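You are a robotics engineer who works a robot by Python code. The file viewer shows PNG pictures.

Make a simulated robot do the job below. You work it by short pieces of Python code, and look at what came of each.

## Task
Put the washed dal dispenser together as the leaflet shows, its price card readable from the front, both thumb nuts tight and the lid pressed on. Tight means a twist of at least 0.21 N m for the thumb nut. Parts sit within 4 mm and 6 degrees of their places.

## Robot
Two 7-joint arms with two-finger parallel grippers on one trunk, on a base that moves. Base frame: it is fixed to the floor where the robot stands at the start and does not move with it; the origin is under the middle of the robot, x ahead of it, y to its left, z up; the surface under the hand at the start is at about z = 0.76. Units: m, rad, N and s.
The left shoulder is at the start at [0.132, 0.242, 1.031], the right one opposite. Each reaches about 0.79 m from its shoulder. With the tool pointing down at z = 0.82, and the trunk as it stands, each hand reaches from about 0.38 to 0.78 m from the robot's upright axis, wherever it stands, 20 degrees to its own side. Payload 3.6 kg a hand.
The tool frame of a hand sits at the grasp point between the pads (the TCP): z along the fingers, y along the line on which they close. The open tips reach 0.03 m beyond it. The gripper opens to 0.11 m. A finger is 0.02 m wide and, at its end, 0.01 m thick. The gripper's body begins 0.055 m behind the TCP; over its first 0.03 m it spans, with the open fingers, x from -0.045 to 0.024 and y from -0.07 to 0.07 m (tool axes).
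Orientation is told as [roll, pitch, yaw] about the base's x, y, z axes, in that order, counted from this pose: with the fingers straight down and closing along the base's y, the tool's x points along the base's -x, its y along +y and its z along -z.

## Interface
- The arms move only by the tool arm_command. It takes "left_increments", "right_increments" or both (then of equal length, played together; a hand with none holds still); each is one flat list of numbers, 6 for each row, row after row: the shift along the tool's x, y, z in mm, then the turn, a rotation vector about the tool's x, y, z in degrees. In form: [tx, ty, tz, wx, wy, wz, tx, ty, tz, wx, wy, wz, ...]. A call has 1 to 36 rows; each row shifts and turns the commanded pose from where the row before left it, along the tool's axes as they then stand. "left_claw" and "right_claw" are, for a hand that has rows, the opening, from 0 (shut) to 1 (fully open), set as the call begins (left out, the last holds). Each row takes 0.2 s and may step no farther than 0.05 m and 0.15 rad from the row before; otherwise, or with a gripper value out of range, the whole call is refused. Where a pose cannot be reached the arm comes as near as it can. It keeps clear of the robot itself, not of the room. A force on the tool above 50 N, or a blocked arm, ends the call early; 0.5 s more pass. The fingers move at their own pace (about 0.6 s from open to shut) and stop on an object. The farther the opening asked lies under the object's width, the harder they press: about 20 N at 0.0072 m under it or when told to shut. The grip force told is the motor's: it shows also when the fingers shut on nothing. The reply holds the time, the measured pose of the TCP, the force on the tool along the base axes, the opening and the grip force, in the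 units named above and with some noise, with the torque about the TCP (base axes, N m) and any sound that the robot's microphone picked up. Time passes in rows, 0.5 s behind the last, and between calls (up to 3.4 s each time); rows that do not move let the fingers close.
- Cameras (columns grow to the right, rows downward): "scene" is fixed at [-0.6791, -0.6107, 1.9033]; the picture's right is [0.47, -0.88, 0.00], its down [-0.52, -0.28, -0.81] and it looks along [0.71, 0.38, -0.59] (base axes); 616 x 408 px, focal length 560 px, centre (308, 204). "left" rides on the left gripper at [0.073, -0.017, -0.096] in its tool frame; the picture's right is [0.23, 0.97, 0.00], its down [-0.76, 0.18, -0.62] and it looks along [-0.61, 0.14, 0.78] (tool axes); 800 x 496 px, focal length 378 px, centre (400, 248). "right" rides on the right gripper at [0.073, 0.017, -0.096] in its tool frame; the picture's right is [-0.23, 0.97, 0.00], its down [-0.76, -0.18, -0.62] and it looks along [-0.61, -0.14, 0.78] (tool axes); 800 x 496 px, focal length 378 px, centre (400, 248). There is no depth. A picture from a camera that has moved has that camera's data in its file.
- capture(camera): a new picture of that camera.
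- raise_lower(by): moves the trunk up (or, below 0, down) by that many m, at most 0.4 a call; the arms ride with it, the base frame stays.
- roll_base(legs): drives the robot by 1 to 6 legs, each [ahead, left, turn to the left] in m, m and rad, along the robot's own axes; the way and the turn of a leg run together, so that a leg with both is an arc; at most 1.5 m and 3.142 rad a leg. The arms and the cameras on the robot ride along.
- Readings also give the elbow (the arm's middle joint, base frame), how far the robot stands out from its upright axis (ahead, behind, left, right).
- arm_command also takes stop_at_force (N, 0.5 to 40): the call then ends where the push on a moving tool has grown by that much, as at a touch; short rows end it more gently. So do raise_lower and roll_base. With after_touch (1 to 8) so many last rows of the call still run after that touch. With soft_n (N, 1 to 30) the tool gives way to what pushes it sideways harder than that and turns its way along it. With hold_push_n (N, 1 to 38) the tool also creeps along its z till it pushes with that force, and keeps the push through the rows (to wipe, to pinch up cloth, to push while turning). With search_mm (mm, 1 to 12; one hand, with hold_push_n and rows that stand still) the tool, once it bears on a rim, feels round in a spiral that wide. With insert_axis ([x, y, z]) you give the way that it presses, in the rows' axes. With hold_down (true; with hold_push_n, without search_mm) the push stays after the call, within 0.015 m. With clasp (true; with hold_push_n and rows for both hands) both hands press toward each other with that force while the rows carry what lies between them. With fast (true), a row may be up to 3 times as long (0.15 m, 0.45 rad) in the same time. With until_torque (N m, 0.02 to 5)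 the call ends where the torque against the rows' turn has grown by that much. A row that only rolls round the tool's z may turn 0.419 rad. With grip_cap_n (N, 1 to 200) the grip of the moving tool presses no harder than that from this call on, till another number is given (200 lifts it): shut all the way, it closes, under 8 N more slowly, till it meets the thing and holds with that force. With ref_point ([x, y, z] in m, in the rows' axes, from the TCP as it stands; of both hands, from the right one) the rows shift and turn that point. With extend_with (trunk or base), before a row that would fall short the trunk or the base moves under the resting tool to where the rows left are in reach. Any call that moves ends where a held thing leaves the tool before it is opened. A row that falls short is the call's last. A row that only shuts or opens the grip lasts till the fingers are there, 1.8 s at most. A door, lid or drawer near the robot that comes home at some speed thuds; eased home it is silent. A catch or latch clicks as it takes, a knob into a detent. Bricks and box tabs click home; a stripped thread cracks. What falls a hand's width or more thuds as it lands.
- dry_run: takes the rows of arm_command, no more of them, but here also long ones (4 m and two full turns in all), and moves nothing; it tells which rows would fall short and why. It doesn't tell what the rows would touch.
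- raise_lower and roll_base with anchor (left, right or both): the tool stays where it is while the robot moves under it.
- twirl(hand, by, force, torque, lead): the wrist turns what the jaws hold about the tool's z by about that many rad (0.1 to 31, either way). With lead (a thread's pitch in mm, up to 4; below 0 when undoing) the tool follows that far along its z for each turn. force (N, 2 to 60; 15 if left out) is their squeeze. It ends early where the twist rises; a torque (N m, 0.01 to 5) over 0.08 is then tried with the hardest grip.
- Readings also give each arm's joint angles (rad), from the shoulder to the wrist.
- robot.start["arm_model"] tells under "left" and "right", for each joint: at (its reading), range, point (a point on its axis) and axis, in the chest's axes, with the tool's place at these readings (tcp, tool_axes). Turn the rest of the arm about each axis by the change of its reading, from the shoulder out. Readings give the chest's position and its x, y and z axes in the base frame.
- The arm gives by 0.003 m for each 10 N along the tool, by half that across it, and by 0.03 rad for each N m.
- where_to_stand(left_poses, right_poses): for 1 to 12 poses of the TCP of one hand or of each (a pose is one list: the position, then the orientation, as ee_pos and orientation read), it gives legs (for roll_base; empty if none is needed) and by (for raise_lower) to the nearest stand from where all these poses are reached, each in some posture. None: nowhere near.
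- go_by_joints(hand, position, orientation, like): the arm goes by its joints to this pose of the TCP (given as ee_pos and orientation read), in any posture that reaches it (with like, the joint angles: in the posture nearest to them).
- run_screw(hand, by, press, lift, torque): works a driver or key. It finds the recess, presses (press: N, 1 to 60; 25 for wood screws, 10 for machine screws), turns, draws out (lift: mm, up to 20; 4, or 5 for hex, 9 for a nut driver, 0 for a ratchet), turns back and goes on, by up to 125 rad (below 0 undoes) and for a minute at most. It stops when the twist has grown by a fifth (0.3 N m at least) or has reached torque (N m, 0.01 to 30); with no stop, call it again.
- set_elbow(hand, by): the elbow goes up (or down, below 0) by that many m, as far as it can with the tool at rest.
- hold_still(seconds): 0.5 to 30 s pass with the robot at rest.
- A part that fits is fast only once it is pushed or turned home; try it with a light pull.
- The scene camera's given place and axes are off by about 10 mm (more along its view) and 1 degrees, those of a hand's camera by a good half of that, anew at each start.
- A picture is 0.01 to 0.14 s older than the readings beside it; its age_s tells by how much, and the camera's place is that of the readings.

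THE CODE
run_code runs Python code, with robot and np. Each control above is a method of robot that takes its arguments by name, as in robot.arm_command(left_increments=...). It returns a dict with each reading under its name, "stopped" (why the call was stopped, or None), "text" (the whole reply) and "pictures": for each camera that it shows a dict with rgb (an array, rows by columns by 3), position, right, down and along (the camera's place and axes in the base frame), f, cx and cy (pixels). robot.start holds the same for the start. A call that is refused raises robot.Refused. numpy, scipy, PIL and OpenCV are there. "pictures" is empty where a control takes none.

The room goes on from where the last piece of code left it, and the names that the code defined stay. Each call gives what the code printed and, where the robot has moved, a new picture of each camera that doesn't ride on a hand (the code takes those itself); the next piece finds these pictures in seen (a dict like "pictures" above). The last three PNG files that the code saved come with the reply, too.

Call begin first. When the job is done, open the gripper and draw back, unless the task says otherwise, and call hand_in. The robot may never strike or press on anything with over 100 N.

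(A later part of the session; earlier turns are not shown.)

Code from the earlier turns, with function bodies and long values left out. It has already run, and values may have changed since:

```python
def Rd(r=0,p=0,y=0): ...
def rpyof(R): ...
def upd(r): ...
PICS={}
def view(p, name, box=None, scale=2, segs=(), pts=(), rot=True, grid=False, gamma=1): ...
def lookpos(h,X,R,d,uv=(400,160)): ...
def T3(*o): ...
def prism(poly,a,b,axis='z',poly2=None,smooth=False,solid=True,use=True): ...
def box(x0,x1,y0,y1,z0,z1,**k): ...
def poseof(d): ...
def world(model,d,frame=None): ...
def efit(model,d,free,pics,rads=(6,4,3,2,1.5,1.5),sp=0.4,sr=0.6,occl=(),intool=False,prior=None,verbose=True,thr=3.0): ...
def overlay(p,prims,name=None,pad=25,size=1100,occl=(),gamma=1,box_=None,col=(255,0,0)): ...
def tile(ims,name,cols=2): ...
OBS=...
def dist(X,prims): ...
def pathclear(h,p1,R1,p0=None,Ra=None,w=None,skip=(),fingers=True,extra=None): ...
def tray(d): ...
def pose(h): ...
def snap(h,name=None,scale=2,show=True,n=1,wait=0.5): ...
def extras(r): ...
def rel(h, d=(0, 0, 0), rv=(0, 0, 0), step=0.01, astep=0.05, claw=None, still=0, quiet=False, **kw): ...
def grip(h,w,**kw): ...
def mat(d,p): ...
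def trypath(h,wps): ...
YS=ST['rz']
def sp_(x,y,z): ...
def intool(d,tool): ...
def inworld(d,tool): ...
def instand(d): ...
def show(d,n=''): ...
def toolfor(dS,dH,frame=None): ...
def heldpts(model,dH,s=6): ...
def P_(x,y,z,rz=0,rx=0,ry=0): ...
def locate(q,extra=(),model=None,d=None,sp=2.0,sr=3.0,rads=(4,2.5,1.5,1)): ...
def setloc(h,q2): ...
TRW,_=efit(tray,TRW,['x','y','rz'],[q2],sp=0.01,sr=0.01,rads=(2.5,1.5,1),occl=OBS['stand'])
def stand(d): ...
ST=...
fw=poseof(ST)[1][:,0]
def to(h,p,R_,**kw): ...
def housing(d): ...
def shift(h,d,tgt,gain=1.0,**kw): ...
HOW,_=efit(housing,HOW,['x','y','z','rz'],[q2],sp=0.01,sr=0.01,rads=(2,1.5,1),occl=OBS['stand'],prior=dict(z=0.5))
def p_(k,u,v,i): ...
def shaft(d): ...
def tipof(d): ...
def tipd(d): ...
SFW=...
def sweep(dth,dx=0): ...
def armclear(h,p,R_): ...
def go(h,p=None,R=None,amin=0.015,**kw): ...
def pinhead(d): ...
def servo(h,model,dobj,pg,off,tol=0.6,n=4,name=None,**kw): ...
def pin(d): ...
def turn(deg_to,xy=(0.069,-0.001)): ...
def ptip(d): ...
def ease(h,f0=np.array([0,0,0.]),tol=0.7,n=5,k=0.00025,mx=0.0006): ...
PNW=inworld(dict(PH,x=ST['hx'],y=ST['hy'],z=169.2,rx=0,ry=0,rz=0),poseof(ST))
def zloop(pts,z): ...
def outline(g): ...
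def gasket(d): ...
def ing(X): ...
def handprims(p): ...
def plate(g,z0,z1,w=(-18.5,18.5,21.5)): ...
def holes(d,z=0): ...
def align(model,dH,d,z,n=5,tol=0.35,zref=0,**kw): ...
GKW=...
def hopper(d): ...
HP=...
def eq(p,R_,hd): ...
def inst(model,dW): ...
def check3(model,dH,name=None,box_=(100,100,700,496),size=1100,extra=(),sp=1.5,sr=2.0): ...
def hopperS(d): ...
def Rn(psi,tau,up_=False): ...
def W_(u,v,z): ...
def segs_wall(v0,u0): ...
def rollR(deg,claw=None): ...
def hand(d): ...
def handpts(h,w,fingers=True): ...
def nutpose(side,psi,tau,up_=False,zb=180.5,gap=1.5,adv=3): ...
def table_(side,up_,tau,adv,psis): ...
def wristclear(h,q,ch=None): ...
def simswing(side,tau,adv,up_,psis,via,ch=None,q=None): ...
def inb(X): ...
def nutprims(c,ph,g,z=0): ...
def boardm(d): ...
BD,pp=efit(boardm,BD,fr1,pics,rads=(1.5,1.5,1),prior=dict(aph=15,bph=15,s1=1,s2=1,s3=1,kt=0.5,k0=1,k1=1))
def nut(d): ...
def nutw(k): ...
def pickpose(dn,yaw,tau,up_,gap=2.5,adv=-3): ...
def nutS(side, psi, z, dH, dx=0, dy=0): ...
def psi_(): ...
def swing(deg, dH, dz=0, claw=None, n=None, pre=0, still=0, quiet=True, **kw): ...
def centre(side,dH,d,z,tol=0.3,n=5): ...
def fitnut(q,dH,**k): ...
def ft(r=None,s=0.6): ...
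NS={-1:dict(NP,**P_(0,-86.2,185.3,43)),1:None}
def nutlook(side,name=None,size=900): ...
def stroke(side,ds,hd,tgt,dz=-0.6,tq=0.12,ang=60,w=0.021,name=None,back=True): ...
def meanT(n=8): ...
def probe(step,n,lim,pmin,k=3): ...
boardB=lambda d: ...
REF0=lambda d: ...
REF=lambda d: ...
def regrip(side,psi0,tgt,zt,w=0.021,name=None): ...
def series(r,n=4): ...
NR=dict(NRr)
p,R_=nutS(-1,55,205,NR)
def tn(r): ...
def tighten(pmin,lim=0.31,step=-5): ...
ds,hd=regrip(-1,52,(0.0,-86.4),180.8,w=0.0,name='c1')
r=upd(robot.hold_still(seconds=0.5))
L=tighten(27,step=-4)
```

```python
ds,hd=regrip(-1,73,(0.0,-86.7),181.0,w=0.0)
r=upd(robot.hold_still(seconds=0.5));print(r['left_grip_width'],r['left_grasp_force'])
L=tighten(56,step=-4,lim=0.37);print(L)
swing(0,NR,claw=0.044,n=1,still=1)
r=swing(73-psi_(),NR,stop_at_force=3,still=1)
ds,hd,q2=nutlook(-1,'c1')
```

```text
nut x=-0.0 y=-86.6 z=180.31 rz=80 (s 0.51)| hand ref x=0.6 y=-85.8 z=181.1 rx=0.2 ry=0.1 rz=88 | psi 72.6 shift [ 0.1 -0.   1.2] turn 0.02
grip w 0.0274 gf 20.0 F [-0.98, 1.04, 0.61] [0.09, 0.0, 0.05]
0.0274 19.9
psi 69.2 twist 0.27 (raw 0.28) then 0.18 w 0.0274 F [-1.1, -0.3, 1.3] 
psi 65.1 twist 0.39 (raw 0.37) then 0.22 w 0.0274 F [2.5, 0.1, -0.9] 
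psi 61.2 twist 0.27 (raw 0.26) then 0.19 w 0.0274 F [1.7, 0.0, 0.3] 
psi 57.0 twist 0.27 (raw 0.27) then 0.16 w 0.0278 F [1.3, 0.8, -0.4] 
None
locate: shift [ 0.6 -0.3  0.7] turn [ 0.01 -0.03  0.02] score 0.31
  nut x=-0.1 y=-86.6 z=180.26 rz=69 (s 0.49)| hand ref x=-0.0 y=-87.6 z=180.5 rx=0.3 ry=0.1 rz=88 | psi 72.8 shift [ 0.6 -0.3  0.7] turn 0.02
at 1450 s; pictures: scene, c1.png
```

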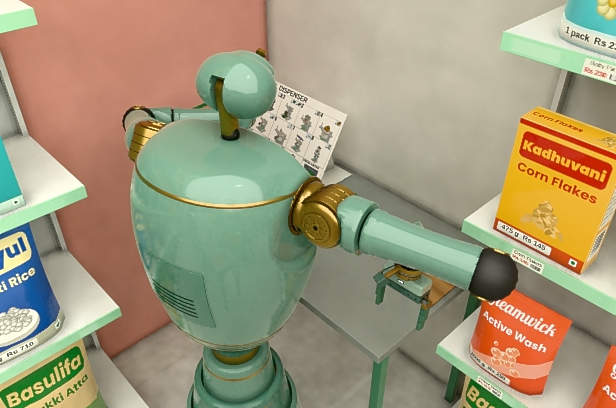

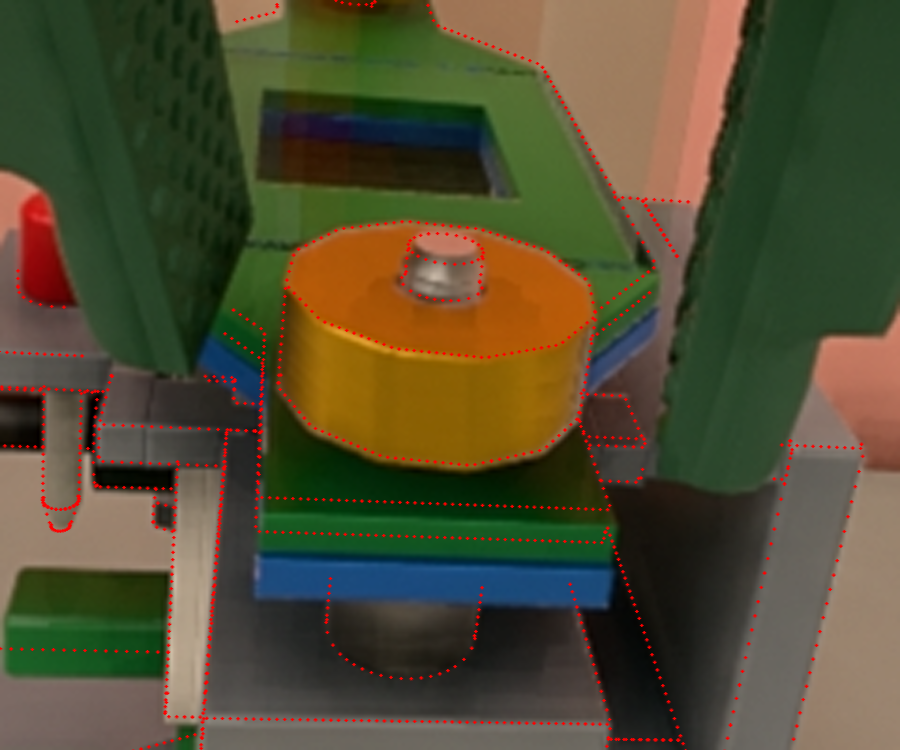

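```python
HPW=inworld(dict(HP,**P_(-0.2,0.3,176.9,0.1)),poseof(ST));OBS['hopper']=world(hopperS,HPW)
r=swing(55-psi_(),NR,stop_at_force=3);assert not r['stopped']
a,b=pose('left')
r=rel('left',-b[:,2]*0.02+[0,0,0.015],step=0.005,stop_at_force=3,quiet=True);assert not r['stopped']
a,b=pose('left')
go('left',a+[-0.04,-0.04,0.03],b,quiet=True,claw=1.0)
for k,(yw,pit,dd,tg) in dict(ha=(55,-20,0.2,(-38,-10,235)),hb=(20,-10,0.2,(-38,0,235)),hc=(0,-35,0.2,(-38,0,235)),hd=(-35,-20,0.2,(-38,10,235))).items():
    R_=Rd(0,pit,YS+yw);p,c=lookpos('left',sp_(*tg),R_,dd,(400,170));m=pathclear('left',p,R_,p,R_,w=0.11);kk=min(m,key=lambda k:m[k][0])
    print(k,p.round(3),kk,m[kk],round(armclear('left',p,R_),3));trypath('left',[(p,R_)])
```

```text
ha [0.543 0.408 1.073] hopper (19.0, [-10.0, -55.0, 30.0]) 0.123
[0.543 0.408 1.073] ok True min clear 0.173 margin 0.31 elbow [0.255 0.528 1.227] [ 1.2   1.39 -1.05  2.01  1.82 -1.95  2.03]
hb [0.547 0.443 1.079] hopper (15.0, [-10.0, -55.0, 30.0]) 0.119
[0.547 0.443 1.079] ok True min clear 0.169 margin 0.30 elbow [0.242 0.533 1.234] [ 1.17  1.44 -0.98  1.79  2.04 -1.86  1.12]
hc [0.516 0.461 1.059] hopper (31.1, [-10.0, 65.0, 30.0]) 0.088
[0.516 0.461 1.059] ok True min clear 0.138 margin 0.22 elbow [0.138 0.545 1.295] [ 1.01  1.85 -1.18  2.03  1.76 -0.78  0.3 ]
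hd [0.549 0.49  1.073] hopper (22.6, [-10.0, 55.0, 30.0]) 0.098
[0.549 0.49  1.073] ok True min clear 0.161 margin 0.27 elbow [0.217 0.54  1.245] [ 1.12  1.54 -1.    1.54  2.27 -1.6  -0.3 ]
at 1454 s; pictures: scene
```

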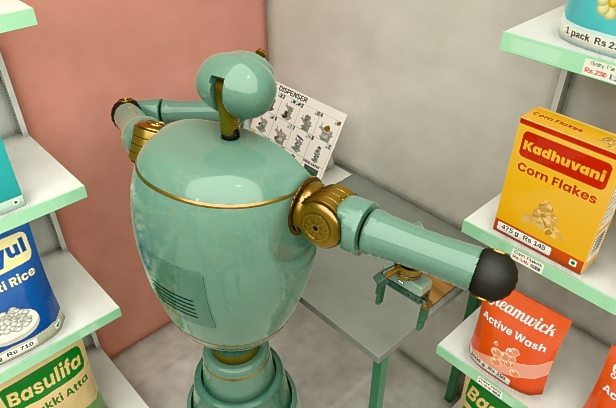

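```python
ims=[]
for k,(yw,pit,dd,tg) in dict(ha=(55,-20,0.2,(-38,-10,235)),hb=(10,-12,0.2,(-38,0,235)),hd=(-35,-20,0.2,(-38,10,235))).items():
    R_=Rd(0,pit,YS+yw);p,c=lookpos('left',sp_(*tg),R_,dd,(400,170))
    go('left',p-fw*0.025,R_,quiet=True);go('left',p,R_,quiet=True,stop_at_force=3)
    q=snap('left',k,show=False,n=4)
    PICS[k+'c']=locate(q,OBS['spout']+OBS['nutL']+OBS['nutR'],model=REF,d=ST,sp=2,sr=1)
    go('left',p-fw*0.025,R_,quiet=True)
    ims.append(view(PICS[k+'c'],None,(280,210,520,450),scale=3.9,gamma=0.8))
ims.append(view(PICS['z1'],None,(190,120,330,300),scale=5.2,gamma=0.8))
tile(ims,'holder',cols=2)
```

```text
locate: shift [ 0.7 -0.1  0.7] turn [-0.06 -0.01  0.02] score 0.42
locate: shift [-0.7  0.3  0.2] turn [ 0.05 -0.1   0.09] score 0.47
locate: shift [-0.4  0.5 -0.1] turn [-0.03 -0.06  0.09] score 0.43
at 1470 s; pictures: scene, holder.png
```

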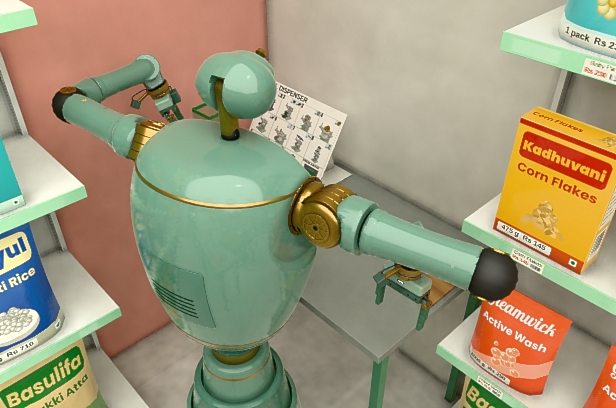

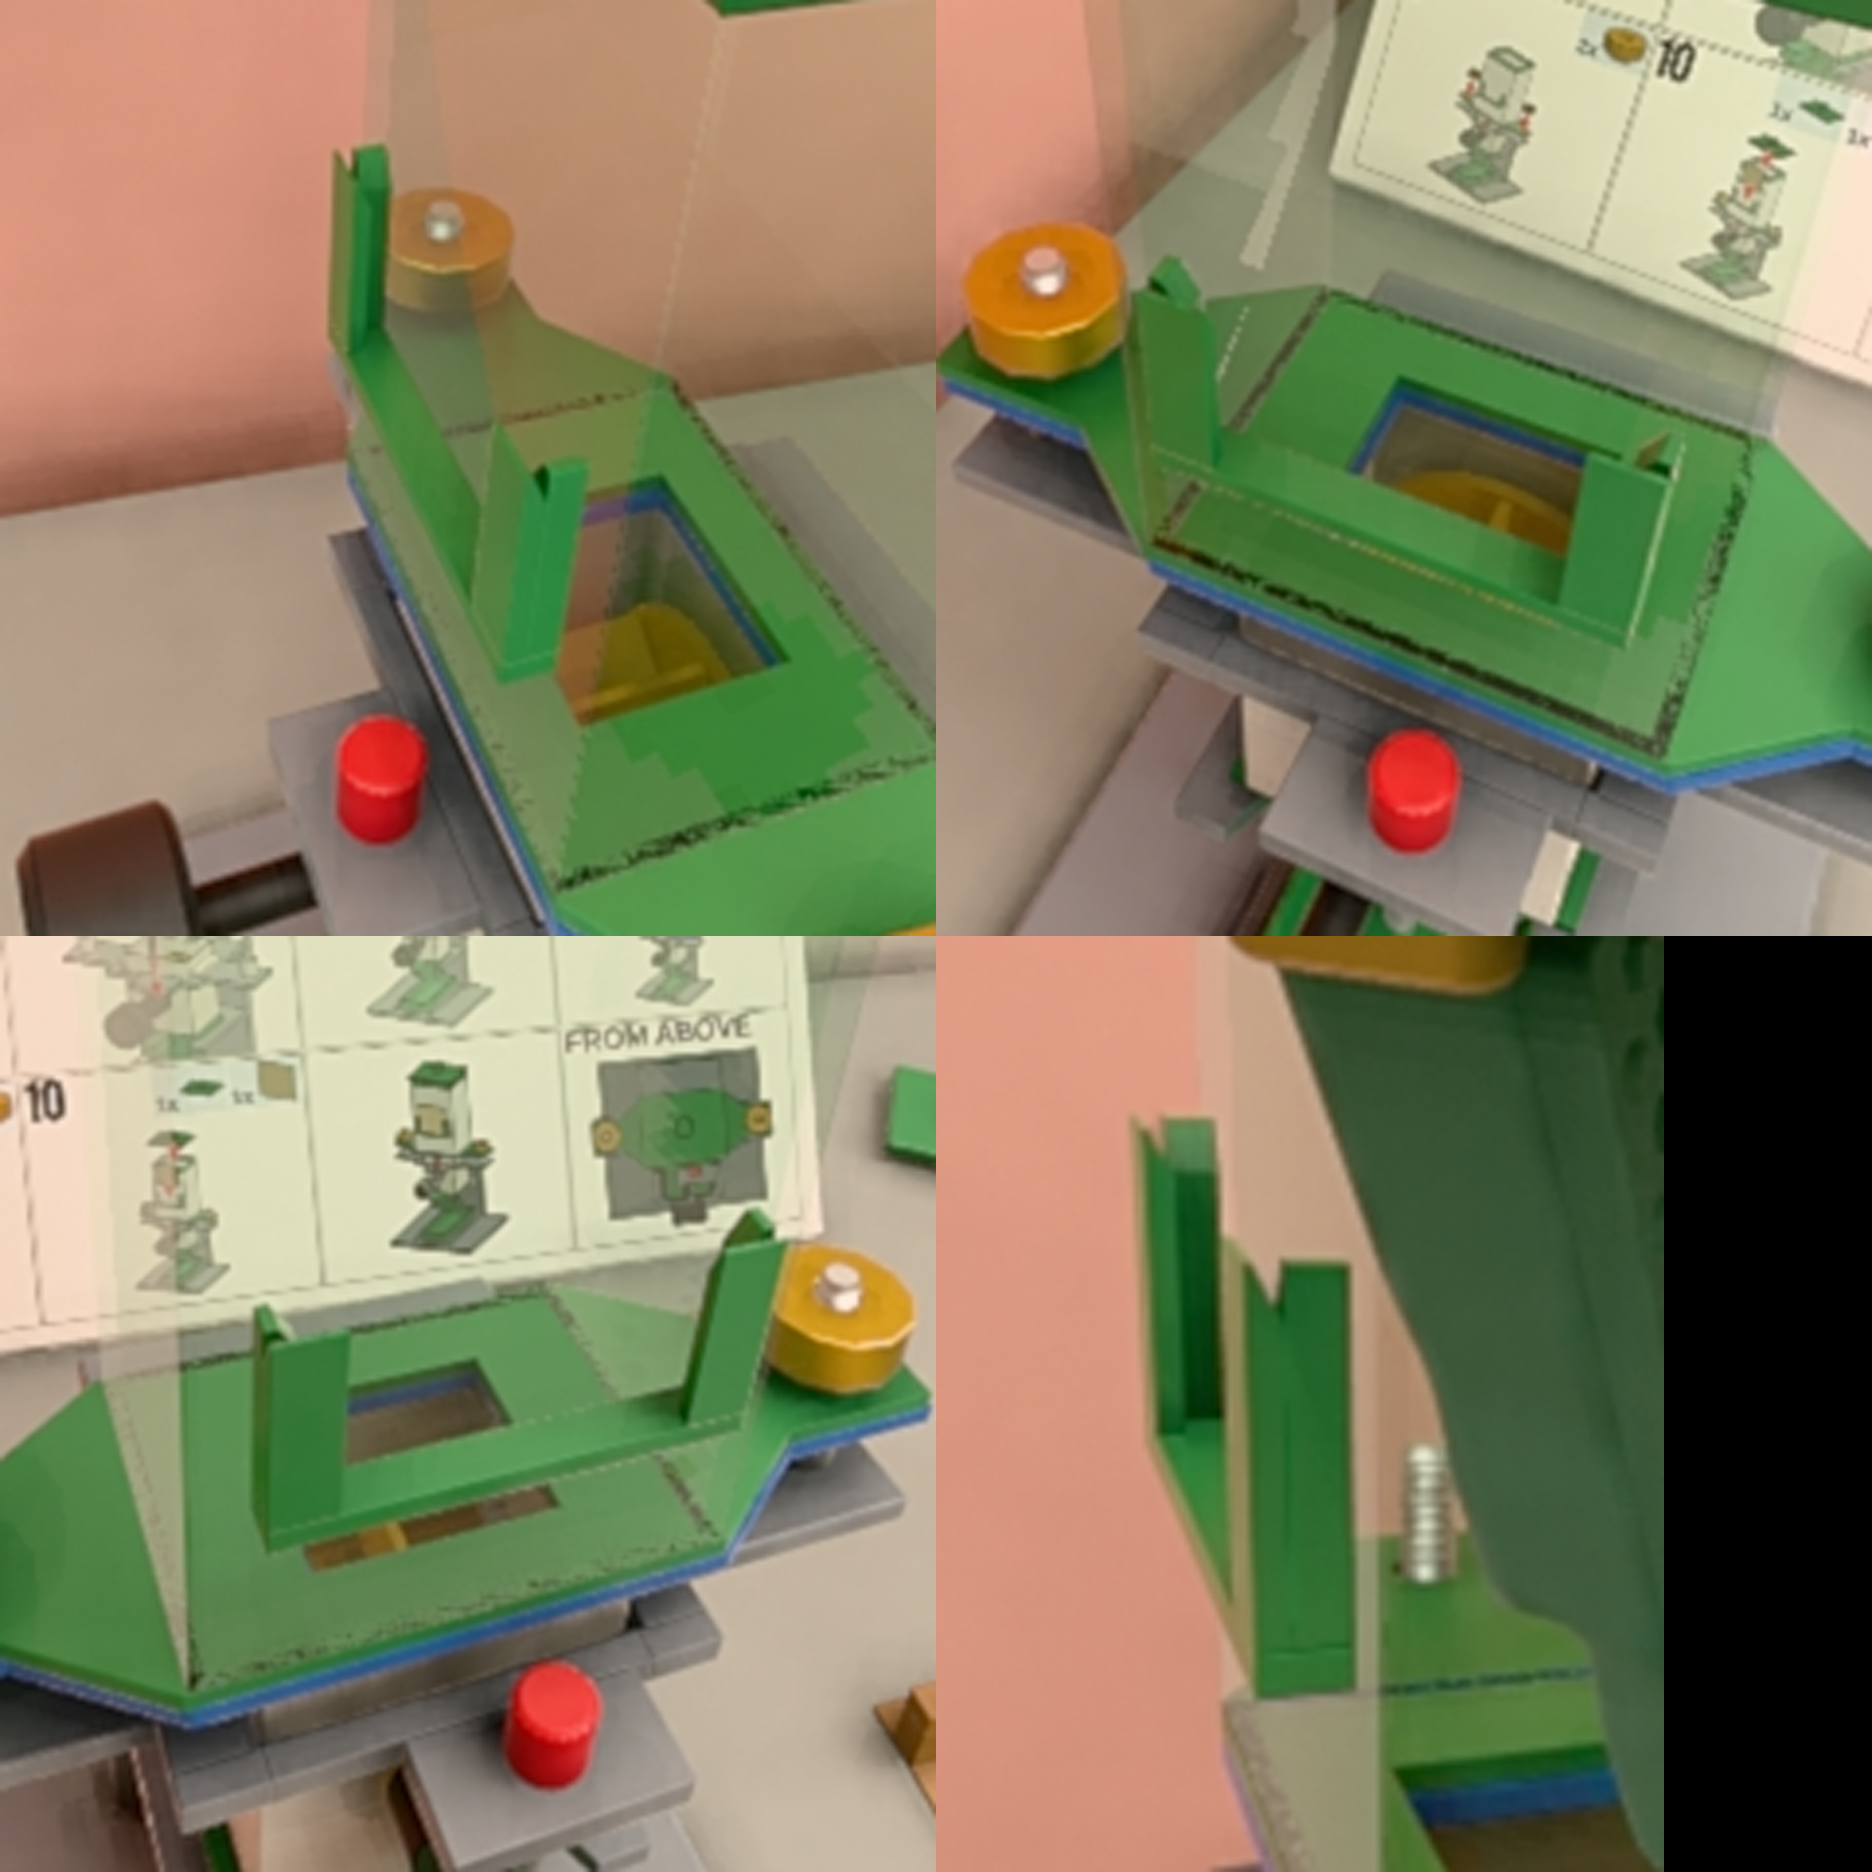

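```python
def tp(k,u,v,i):
    u-=936*(i%2);v-=936*(i//2);return (k+'c',280+u/3.9,210+v/3.9,1)
def inh(X,d=None): t,R_=poseof(d or HPW);return ((np.array(X)-t)@R_*1000).round(1)
for nme,o in dict(Rtop=(tp('ha',530,473,0),tp('hb',1672,482,1),tp('hd',787,1240,2)),Rbot=(tp('ha',502,684,0),tp('hb',1627,650,1),tp('hd',738,1432,2)),Rlip=(tp('ha',499,425,0),tp('hb',1587,455,1),tp('hd',727,1249,2)),Ltop=(tp('ha',333,149,0),tp('hb',1136,287,1),tp('hd',275,1347,2)),Lbot=(tp('ha',331,340,0),tp('hd',271,1553,2)),Rrear=(tp('ha',587,461,0),tp('hb',1684,440,1),tp('hd',762,1207,2))).items():
    X,e=T3(*o);print(nme,inh(X),e)
```

```text
Rtop [-41.5 -35.6  75.7] [0.5 0.5 0.4]
Rbot [-41.3 -35.5  39.3] [0.4 0.3 0.3]
Rlip [-41.3 -26.   75.3] [0.3 0.5 0.3]
Ltop [-41.5  36.   75.8] [0.2 0.4 0.3]
Lbot [-40.7  35.6  38.7] [0.1 0.1]
Rrear [-34.6 -35.6  75.8] [0.5 0.3 0.2]
at 1470 s; pictures: none, as the robot has not moved
```

```python
def holder(g):
    o=[box(g.fx,g.wx,-g.oy,g.oy,g.lb,g.lt)]
    for s in(1,-1):
        o+=[prism([(g.fx,g.lt),(g.sx,g.lt),(g.sx,g.ht-g.ch),(g.fx+0.4,g.ht),(g.fx,g.ht)],s*g.ly,s*g.oy,axis='y')]
        o+=[prism([(s*g.oy,g.lt),(s*g.sy,g.lt),(s*g.sy,g.ht-g.ch),(s*(g.oy-0.4),g.ht),(s*g.oy,g.ht)],g.sx,g.wx,axis='x')]
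    return o
def hopper2(d): return hopper(d)+holder(type('g',(),d))
HPW.update(fx=-41.4,wx=-33.5,oy=35.7,lb=39,lt=42,sx=-38.5,ht=75.7,ch=5,ly=26,sy=32)
pics=[PICS[k] for k in ('hac','hbc','hdc')]
H2,pp=efit(hopper2,HPW,['x','y','z','rz','rx','ry'],pics,sp=0.2,sr=0.1,rads=(3,2,1.5,1),occl=OBS['nutL']+OBS['nutR']);show(instand(H2))
pics2=pp+[PICS['z1'],PICS['z2'],PICS['w2c']]
H3,pp=efit(hopper2,H2,['fx','wx','oy','lb','lt','sx','ht','ch','ly','sy'],pics2,sp=0.5,sr=0.2,rads=(2.5,2,1.5,1),occl=OBS['nutL']+OBS['nutR'],prior=dict(sx=1,sy=1,ch=1.5),thr=2)
hm=lambda d:holder(type('g',(),d))
tile([overlay(p,world(hm,H3),None,size=640,pad=12,gamma=0.8) for p in pp],'holder',cols=3)
```

```text
n 2073 med 0.32 x=614.21(0.12) y=439.41(0.13) z=936.82(0.13) rz=-14.35(0.03) rx=0.04(0.03) ry=-0.06(0.03)
 x=0.17 y=0.51 z=176.82 rx=0.04 ry=-0.06 rz=-0.14
n 3729 med 0.3 fx=-41.97(0.05) wx=-34.02(0.06) oy=35.89(0.04) lb=39.42(0.08) lt=43.20(0.07) sx=-39.34(0.07) ht=75.24(0.08) ch=4.04(0.26) ly=26.11(0.05) sy=32.50(0.22)
at 1470 s; pictures: holder.png
```

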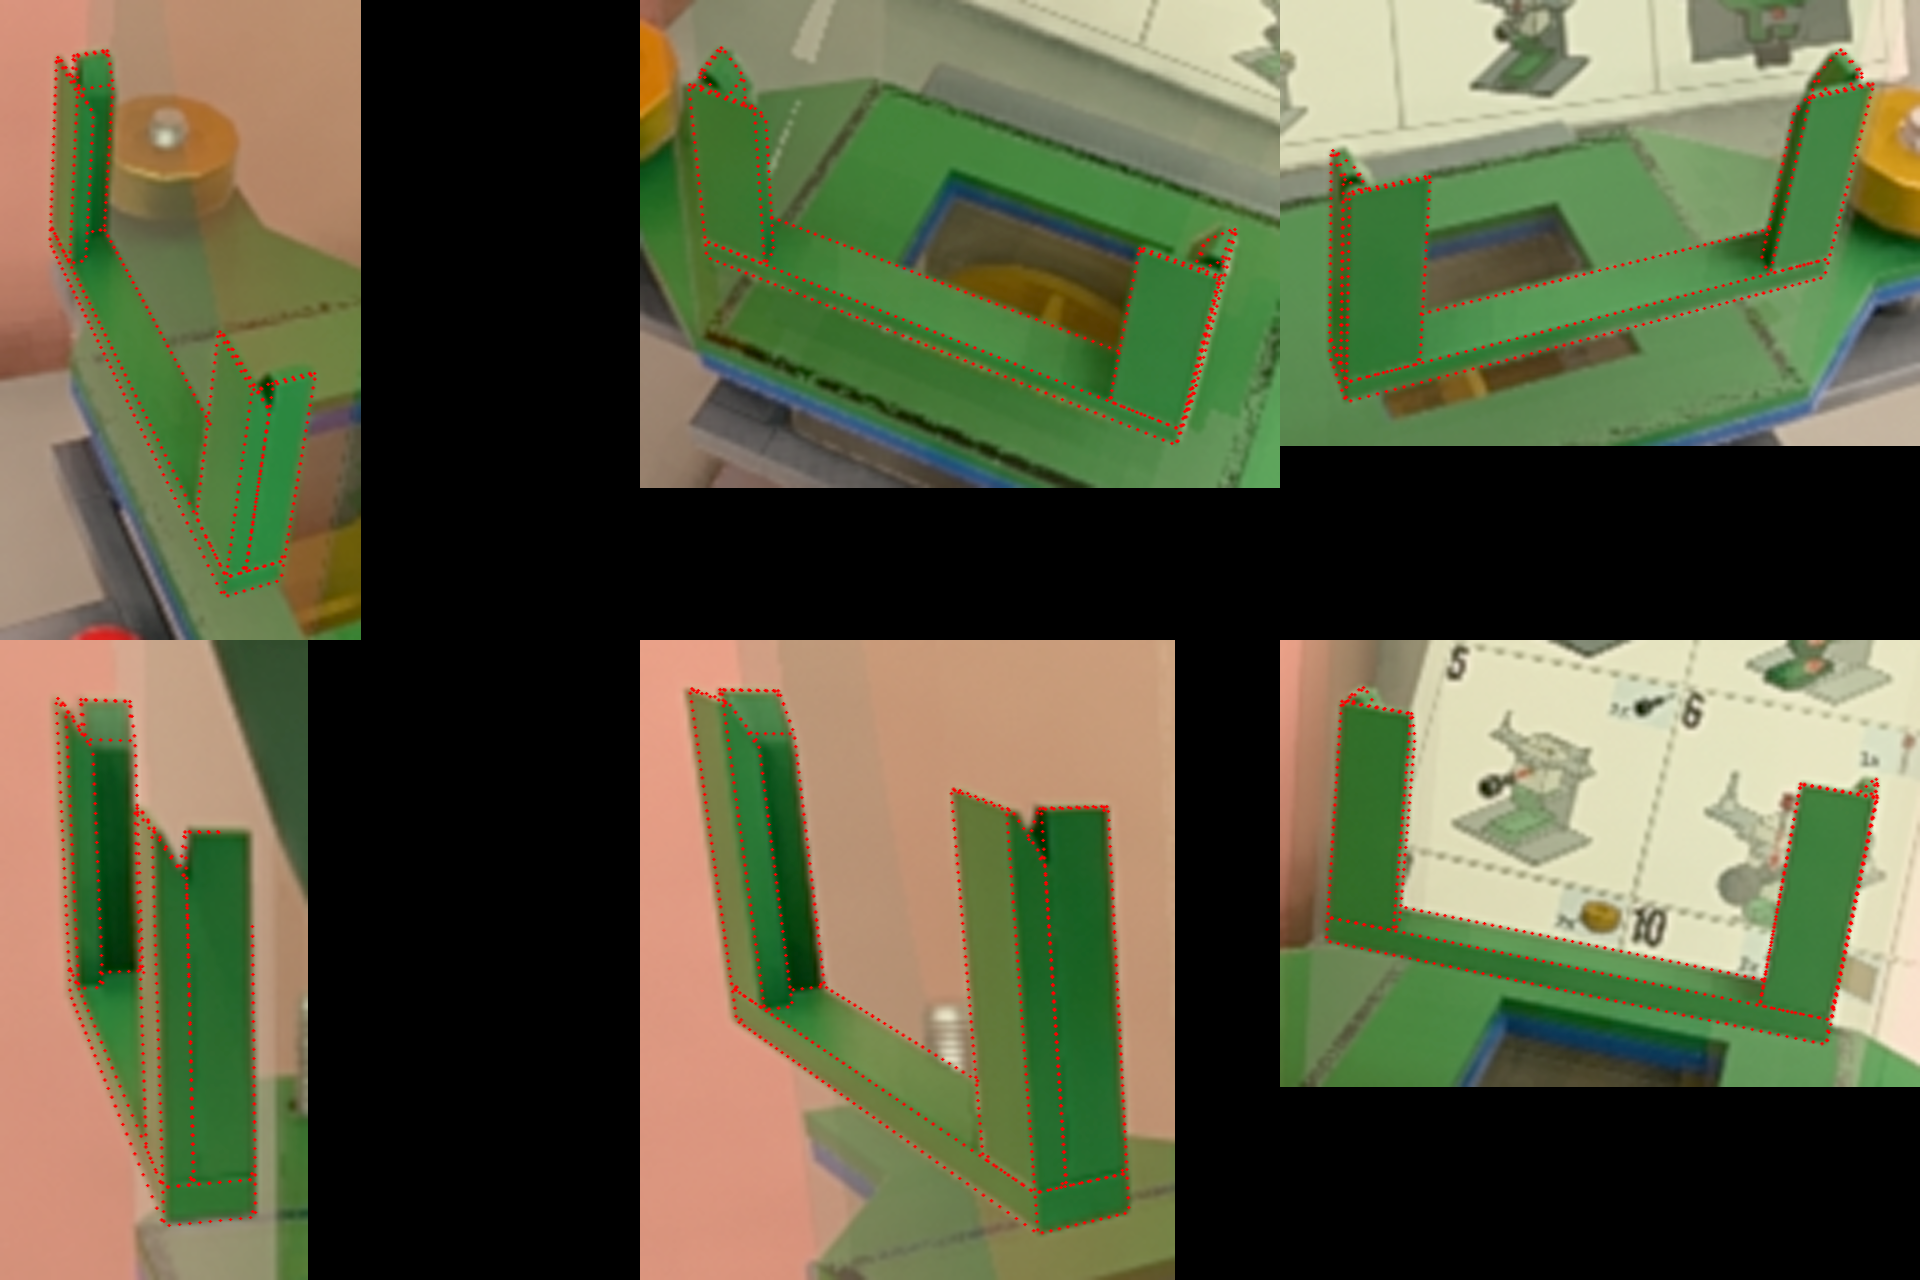

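```python
HPW=dict(H3)
def hopperS(d):
    k=dict(use=False);return hopper2(d)+[box(-34,34,-44.9,44.9,3,140,**k)]
OBS['hopper']=world(hopperS,HPW)
REF=lambda d:stand(ST)+inst(housing,HOW)+[dict(p_,use=False) for p_ in inst(gasket,GKW) if not p_.get('loop')]+inst(pin,PNW)+inst(tray,TRW)+inst(shaft,SFW)+inst(hopper2,HPW)+[dict(p_,use=False) for s in(1,-1) for p_ in inst(nut,inworld(dict(NS[s],z=180.4),poseof(ST))) if not p_.get('loop')]
go('left',sp_(-120,-120,330),Rd(0,-20,YS-15),quiet=True)
go('left',(0.57,0.20,1.05),Rd(0,-15,-5),quiet=True)
turn(-52)
def card(d):
    g=type('g',(),d);return [box(-g.t/2,g.t/2,-g.w/2,g.w/2,0,g.h)]
c=mat(BD,(BD['k0']+BD['kt']/2,(BD['ky0']+BD['ky1'])/2,0))*1000
CD=dict(x=c[0],y=c[1],z=c[2],rz=BD['rz'],rx=0,ry=0.1,t=BD['kt'],w=BD['ky0']-BD['ky1'],h=BD['kh']);print(CD)
Rg=Rd(0,-7,CD['rz']);pg=mat(CD,(CD['t']/2+3.2,0,CD['h']-18))-Rg@np.array([-10,0,30])/1000
m=pathclear('left',pg,Rg,pg+[0,0,0.05],Rg,w=0.075);print(pg,sorted([(v[0],k) for k,v in m.items()])[:4],round(armclear('left',pg,Rg),3))
trypath('left',[(pg+[0,0.05,0.07],Rg),(pg,Rg)])
```

```text
{'left': (np.float64(0.217), np.float64(0.198), np.float64(0.078)), 'right': (np.float64(0.144), np.float64(0.109), np.float64(0.087))}
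[0.0675, 0.001, -0.899] None [ 0.5619 -0.2199  1.0509] (array([0.5971, 0.0971, 1.188 ]), np.float64(0.3345662276133129)) (array([-0.314 , -0.4053,  1.2398]), np.float64(0.6989137986852441))
{'x': np.float64(571.88687949644), 'y': np.float64(-358.5294885411642), 'z': np.float64(768.1847502703974), 'rz': -18.855170970650377, 'rx': 0, 'ry': 0.1, 't': 2.848436785814031, 'w': 59.57352087715542, 'h': 56.255422224486715}
[ 0.5635 -0.3557  0.835 ] [(7.7, 'card'), (22.4, 'board'), (44.0, 'table'), (74.8, 'tube')] 0.063
[ 0.563 -0.306  0.905] ok True min clear 0.329 margin 0.58 elbow [ 0.553 -0.01   1.123] [ 1.17  0.52 -1.29  1.37  1.59 -1.8   1.94]
[ 0.563 -0.356  0.835] ok True min clear 0.348 margin 0.66 elbow [ 0.501 -0.072  1.099] [ 1.13  0.26 -1.29  0.89  1.42 -1.56  1.67]
at 1480 s; pictures: scene
```

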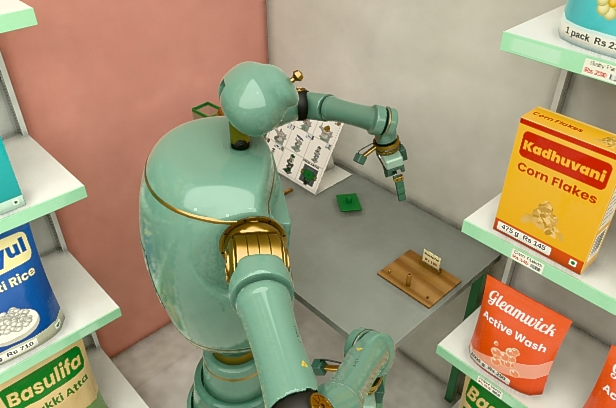

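```python
boardC=lambda d:(lambda o:o[:5]+o[11:])(boardm(d))
go('left',pg+[0,0.06,0.09],Rg,quiet=True,claw=0.078/0.11)
go('left',pg+[0,0,0.035],Rg,quiet=True,step=0.015)
q2,e=servo('left',boardC,BD,pg,np.array([0,0,0.035]),tol=0.7,sp=3)
r=to('left',pg,Rg,step=0.004,stop_at_force=2,still=1);assert not r['stopped']
q2,e=servo('left',boardC,BD,pg,np.zeros(3),tol=0.4)
def fing(d):
    w=d['w']/2;return [box(-10,10,s*w,s*(w+0.1),-20,30) for s in(1,-1)]
FD=dict(P_(0,0,0),w=q2['w']*1000)
im=view(q2,None,(200,130,620,430),scale=4)
sg=[]
for s in(1,-1):
    c=[q2['tool'][0]+q2['tool'][1]@np.array([x,s*q2['w']*500,z])/1000 for x,z in((-10,-20),(-10,30),(10,30),(10,-20))]
    sg+=[(c[i],c[i+1],(255,0,0)) for i in range(3)]
V=world(card,CD)[0]['V'];sg+=[(V[i],V[j],(0,0,255)) for i,j in((0,4),(1,5),(2,6),(3,7),(4,5),(5,6),(6,7),(7,4))]
view(q2,'n1',(200,130,620,430),scale=4,segs=sg,gamma=0.7);print(np.degrees(rpyof(q2['tool'][1])));show(intool(CD,q2['tool']))
```

```text
locate: shift [-1.3  0.5 -0.5] turn [ 0.05  0.01 -0.02] score 0.50
  err [0.31 0.1  0.75]
left t 1485.8 pos [0.5657, -0.3558, 0.8349] rpy [ -0.1  -7.  -18.9] F [-0.3, -0.6, -0.8] T [0.01, -0.03, -0.03] w 0.0777 gf 0.2 stopped: None
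locate: shift [-1.7  0.5  0.2] turn [ 0.05  0.01 -0.02] score 0.55
  err [-0.2   0.62  0.27]
locate: shift [-1.7  0.5  0.1] turn [ 0.06  0.01 -0.02] score 0.55
  err [-0.33  0.55  0.31]
locate: shift [-1.2  1.   1. ] turn [ 0.05 -0.   -0.02] score 0.54
  err [ 0.08 -0.09 -0.31]
[ -0.0179  -7.0793 -18.9157]
 x=-0.66 y=-0.03 z=67.71 rx=-179.97 ry=-7.18 rz=179.94
at 1488 s; pictures: scene, n1.png
```

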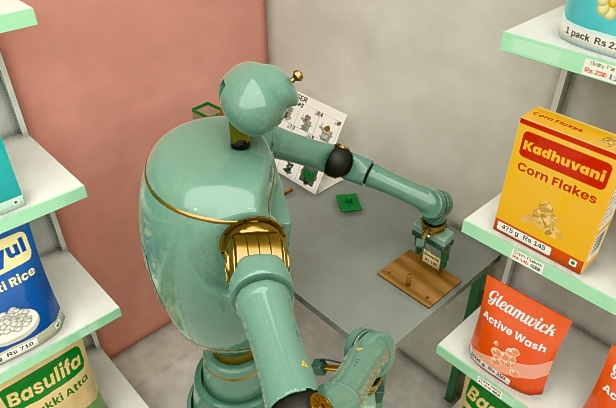

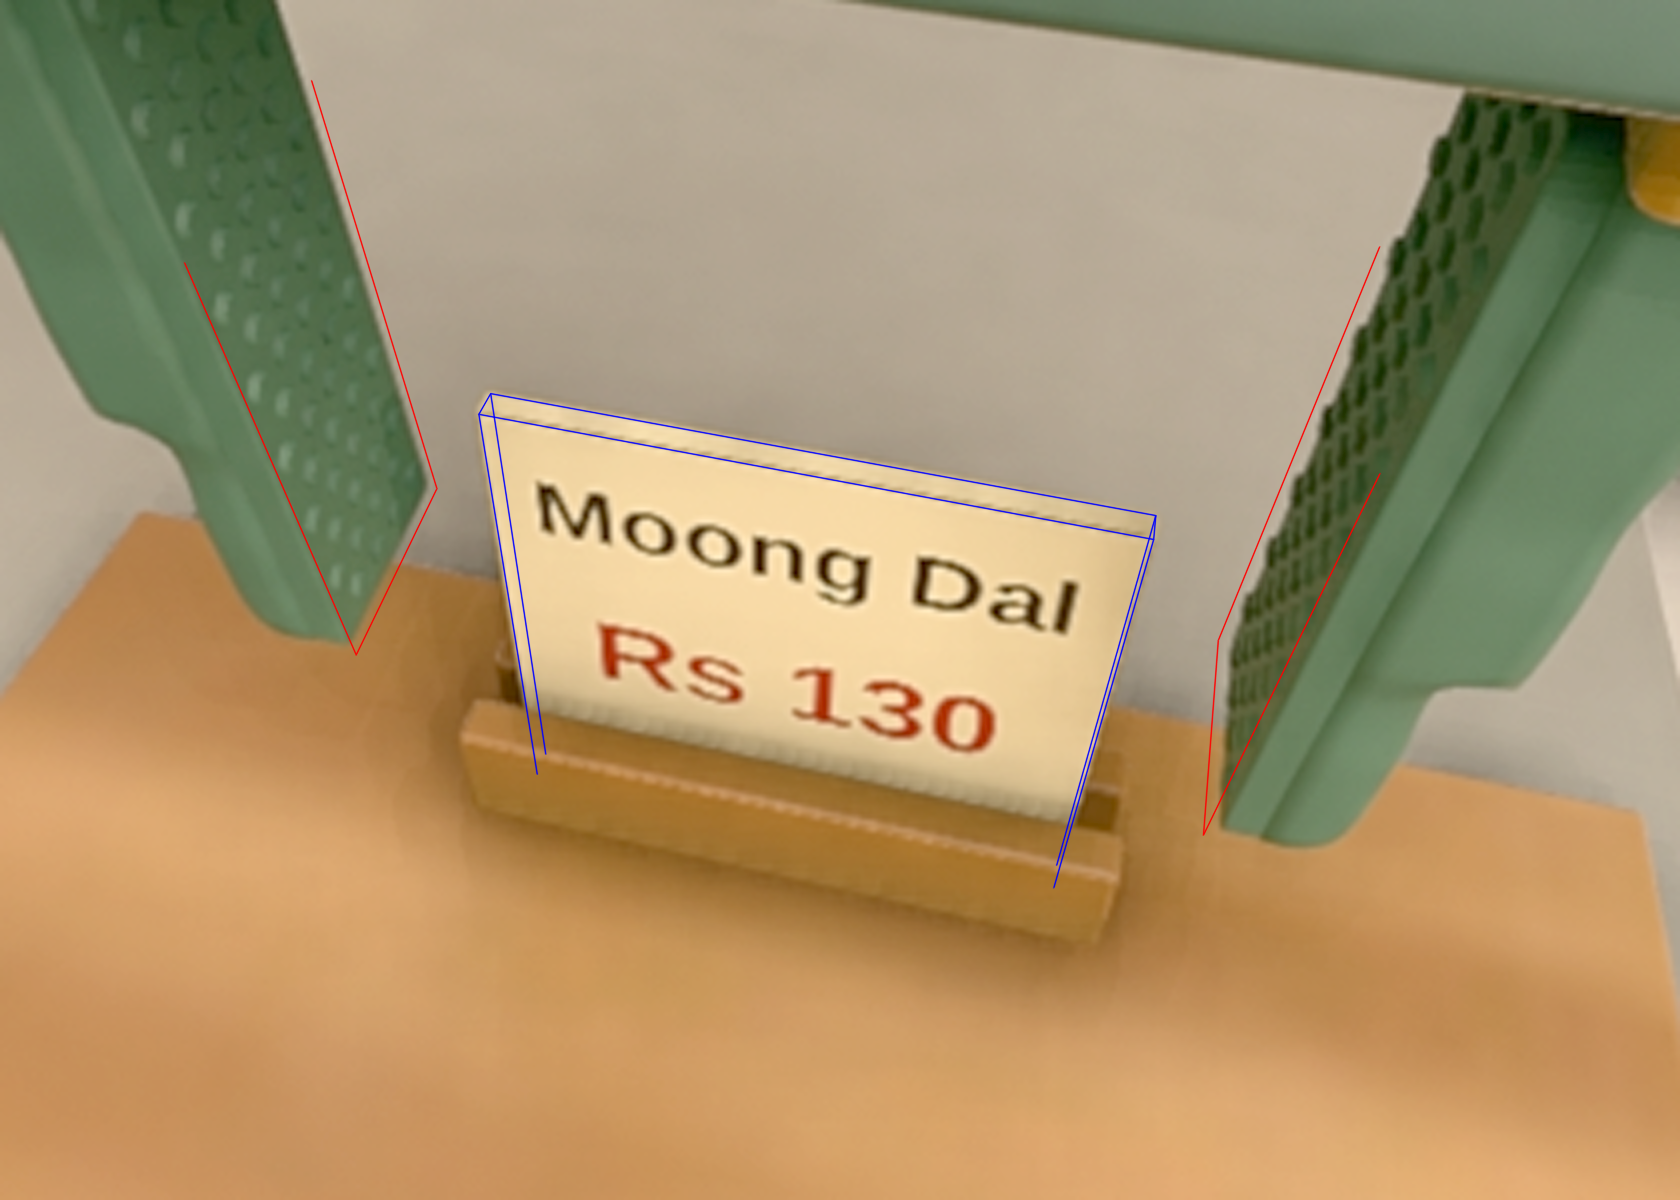

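```python
grip('left',0.064,quiet=True)
r=grip('left',0.0555);assert 0.056<r['left_grip_width']<0.062
r=rel('left',(0,0,0.006),step=0.002,stop_at_force=3,still=1);assert not r['stopped']
q=snap('left',n=3)
CH0=intool(CD,q2['tool'])
CH,_=efit(card,CH0,['x','y','z','ry','rz'],[q],intool=True,rads=(3,2,1.5,1),prior=dict(x=1,y=1,z=1,rx=1,ry=2,rz=1),occl=OBS['board'])
overlay(q,world(card,CH,q['tool']),'n0',box_=(250,150,570,420),size=900)
```

```text
left t 1490.4 pos [0.5644, -0.3556, 0.8343] rpy [ -0.1  -7.  -18.9] F [0.5, -0.5, -0.7] T [0.01, 0.02, -0.01] w 0.0593 gf 9.3 stopped: None
left t 1491.6 pos [0.564, -0.3539, 0.8413] rpy [ -0.1  -7.  -18.9] F [0.2, 0.2, 0.0] T [0.01, 0.04, 0.01] w 0.0593 gf 9.7 stopped: None
n 152 med 0.15 x=-0.76(0.32) y=-0.37(0.08) z=66.74(0.27) ry=-6.78(0.46) rz=180.02(0.14)
at 1492 s; pictures: scene, n0.png
```

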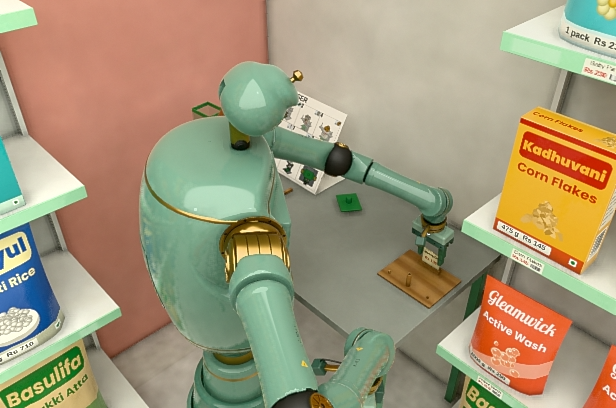

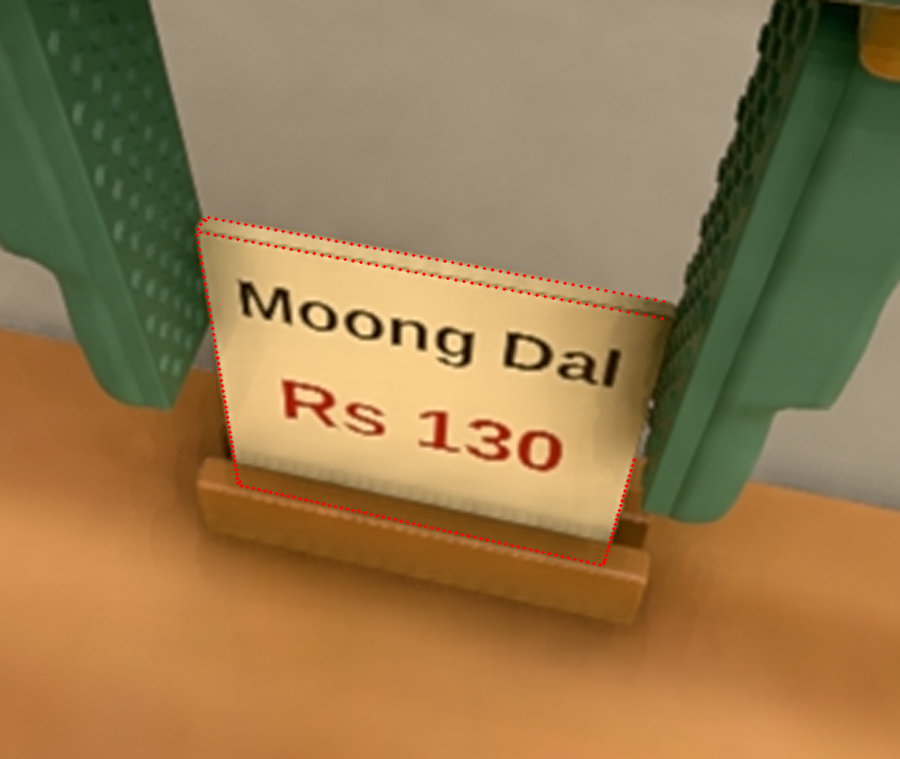

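```python
r=rel('left',(0,0,0.013),step=0.003,stop_at_force=3,still=1);assert not r['stopped']
def fitcard(q,d,**k): return efit(card,d,['x','y','z','ry','rz','rx'],[q],intool=True,rads=(3,2,1.5,1),prior=dict(x=1,y=1,z=1,rx=1,ry=2,rz=1),**k)[0]
q=snap('left',n=3);CH=fitcard(q,CH0)
q=snap('left',n=3,wait=3);CH=fitcard(q,CH)
overlay(q,world(card,CH,q['tool']),'n0',box_=(250,150,570,420),size=900)
show(inworld(CH,q['tool']))
```

```text
left t 1493.5 pos [0.5657, -0.3561, 0.8549] rpy [ -0.1  -7.  -18.9] F [0.2, 0.3, -0.9] T [0.01, -0.02, 0.01] w 0.0593 gf 9.8 stopped: None
n 203 med 0.13 x=-0.88(0.12) y=-0.36(0.09) z=66.67(0.25) ry=-6.59(0.13) rz=179.88(0.23) rx=-179.87(0.25)
n 203 med 0.13 x=-0.82(0.12) y=-0.37(0.09) z=66.54(0.26) ry=-6.53(0.13) rz=179.84(0.22) rx=-179.80(0.25)
 x=573.10 y=-359.72 z=788.29 rx=0.22 ry=-0.49 rz=-18.64
at 1497 s; pictures: scene, n0.png
```

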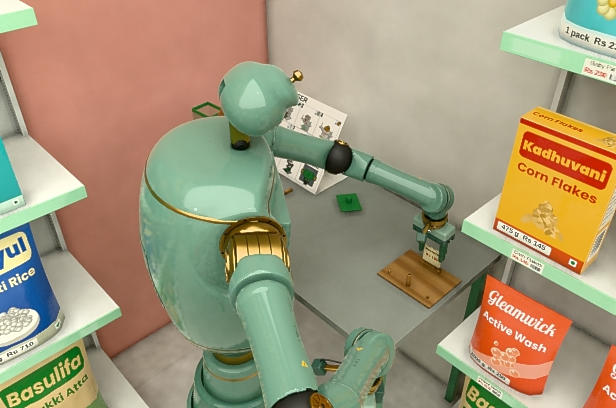

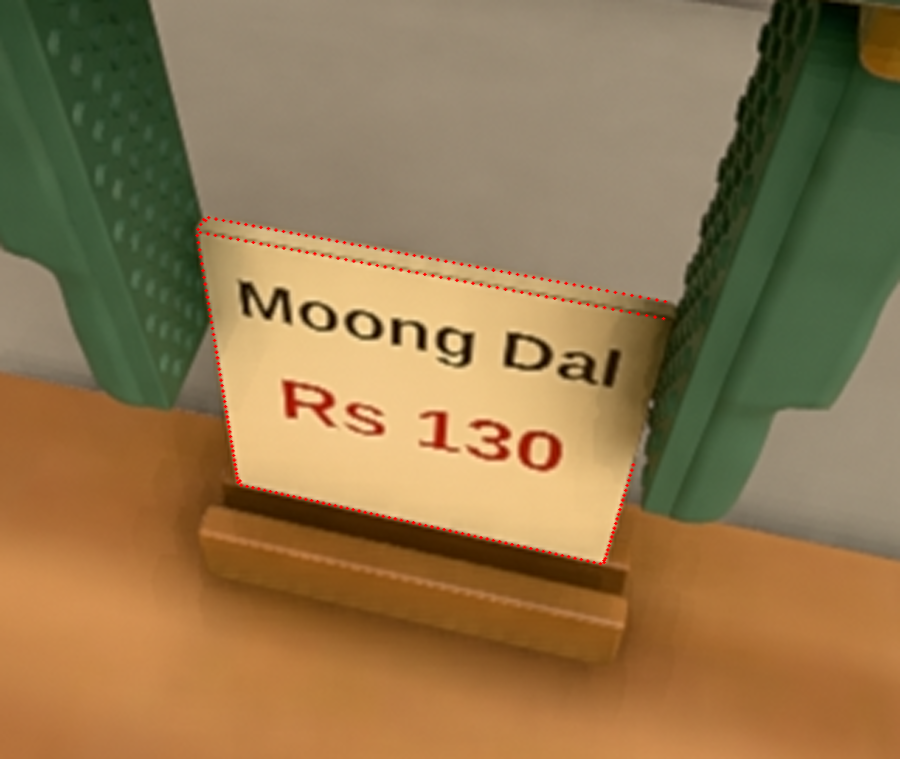

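```python
del OBS['card']
hp=heldpts(card,CH,s=6)
a,b=pose('left')
go('left',a+[0,0.02,0.04],b,held=hp,quiet=True,step=0.012)
go('left',(0.56,-0.22,1.00),Rd(0,-12,-45),held=hp,quiet=True,step=0.015,astep=0.06)
go('left',(0.55,-0.23,1.08),Rd(0,-14,-55),held=hp,quiet=True,step=0.015,astep=0.06)
turn(-8)
def cardS(x,z,ry,y=0): return toolfor(P_(x,y,z,0,0,ry),CH,poseof(HPW))
for x,z,ry in ((-60,82,-7),(-37,80,-7),(-36.5,68,-6),(-36.2,55,-5),(-35.9,44.5,-3.5)):
    p,R_=cardS(x,z,ry);m=pathclear('left',p,R_,p,R_);m2=pathclear('left',p,R_,p,R_,fingers=False)
    print(x,z,ry,p.round(3),m['hopper'],m2['hopper'],'card %.1f'%(dist(p+hp@R_.T,OBS['hopper']).min()*1000))
trypath('left',[cardS(-110,90,-7,-120),cardS(-60,82,-7),cardS(-35.9,44.5,-3.5)])
```

```text
{'left': (np.float64(0.237), np.float64(0.209), np.float64(0.128)), 'right': (np.float64(0.153), np.float64(0.118), np.float64(0.098))}
[0.0675, -0.0003, -0.141] None [0.5743 0.1653 1.079 ] (array([0.3957, 0.4283, 1.2015]), np.float64(0.29825613248209354)) (array([ 0.0691, -0.5616,  1.2402]), np.float64(0.30127254038815193))
-60 82 -7 [0.54  0.459 1.083] (25.5, [-10.0, 40.0, 30.0]) (51.8, [-6.0, 56.0, -55.0]) card 16.6
-37 80 -7 [0.562 0.453 1.081] (2.5, [-10.0, 40.0, 30.0]) (45.6, [12.0, 56.0, -55.0]) card 1.6
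-36.5 68 -6 [0.564 0.453 1.07 ] (1.3, [-10.0, 40.0, 30.0]) (35.6, [6.0, 56.0, -55.0]) card 1.1
-36.2 55 -5 [0.565 0.452 1.057] (0.4, [-10.0, 40.0, 30.0]) (25.6, [-6.0, 56.0, -55.0]) card 0.5
-35.9 44.5 -3.5 [0.567 0.452 1.047] (-0.9, [-10.0, 40.0, 30.0]) (16.6, [-12.0, 56.0, -55.0]) card 0.5
[0.462 0.355 1.091] ok True min clear 0.177 margin 0.21 elbow [0.189 0.542 1.27 ] [ 1.23  1.7  -1.07  2.3   2.04 -1.64  1.  ]
[0.54  0.459 1.083] ok True min clear 0.176 margin 0.29 elbow [0.216 0.538 1.256] [ 1.24  1.61 -1.1   1.8   2.07 -1.64  0.58]
[0.567 0.452 1.047] ok True min clear 0.176 margin 0.77 elbow [0.254 0.528 1.236] [ 1.21  1.47 -1.12  1.68  2.02 -1.67  0.59]
at 1506 s; pictures: scene
```

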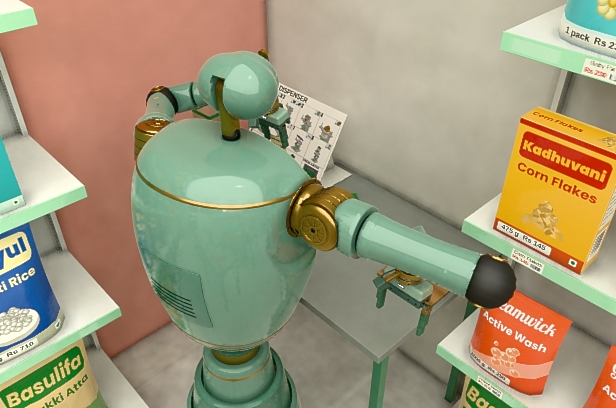

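```python
go('left',*cardS(-100,90,-10,-110),held=hp,quiet=True,step=0.015,astep=0.06)
go('left',*cardS(-85,86,-10,0),held=hp,quiet=True,step=0.015,astep=0.06)
go('left',*cardS(-55,83,-10,0),held=hp,quiet=True,step=0.008,stop_at_force=2)
def inhop(d): return intool(d,poseof(HPW))
def checkcard(name='c1',size=1300,box_=(220,180,620,496)):
    global CH
    q=snap('left',n=3);CH=efit(card,CH,['x','y','z','ry','rz','rx'],[q],intool=True,rads=(2.5,1.5,1),prior=dict(x=0.5,y=0.5,z=0.5,rx=0.5,ry=1.5,rz=0.5),occl=world(hm,HPW),verbose=False)[0]
    q2=locate(q,world(card,CH,q['tool'])+OBS['spout'],model=REF,d=ST,sp=2,sr=1);setloc('left',q2)
    d=inhop(inworld(CH,q2['tool']));show(d,'card');show(CH,'  in hand')
    m=pathclear('left',*q2['tool'],*q2['tool']);print('  finger gap',m['hopper'])
    if name: overlay(q2,world(REF,ST)+world(card,CH,q2['tool']),name,size=size,box_=box_,gamma=0.8)
    return d,q2
d,q2=checkcard()
```

```text
locate: shift [-0.4  0.4  0.4] turn [-0.03 -0.02  0.14] score 0.49
card x=-53.98 y=-0.24 z=83.92 rx=-0.23 ry=-9.53 rz=-0.07
  in hand x=-0.76 y=-0.45 z=66.42 rx=-180.03 ry=-7.02 rz=179.91
  finger gap (21.4, [-10.0, 40.0, 30.0])
at 1517 s; pictures: scene, c1.png
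```

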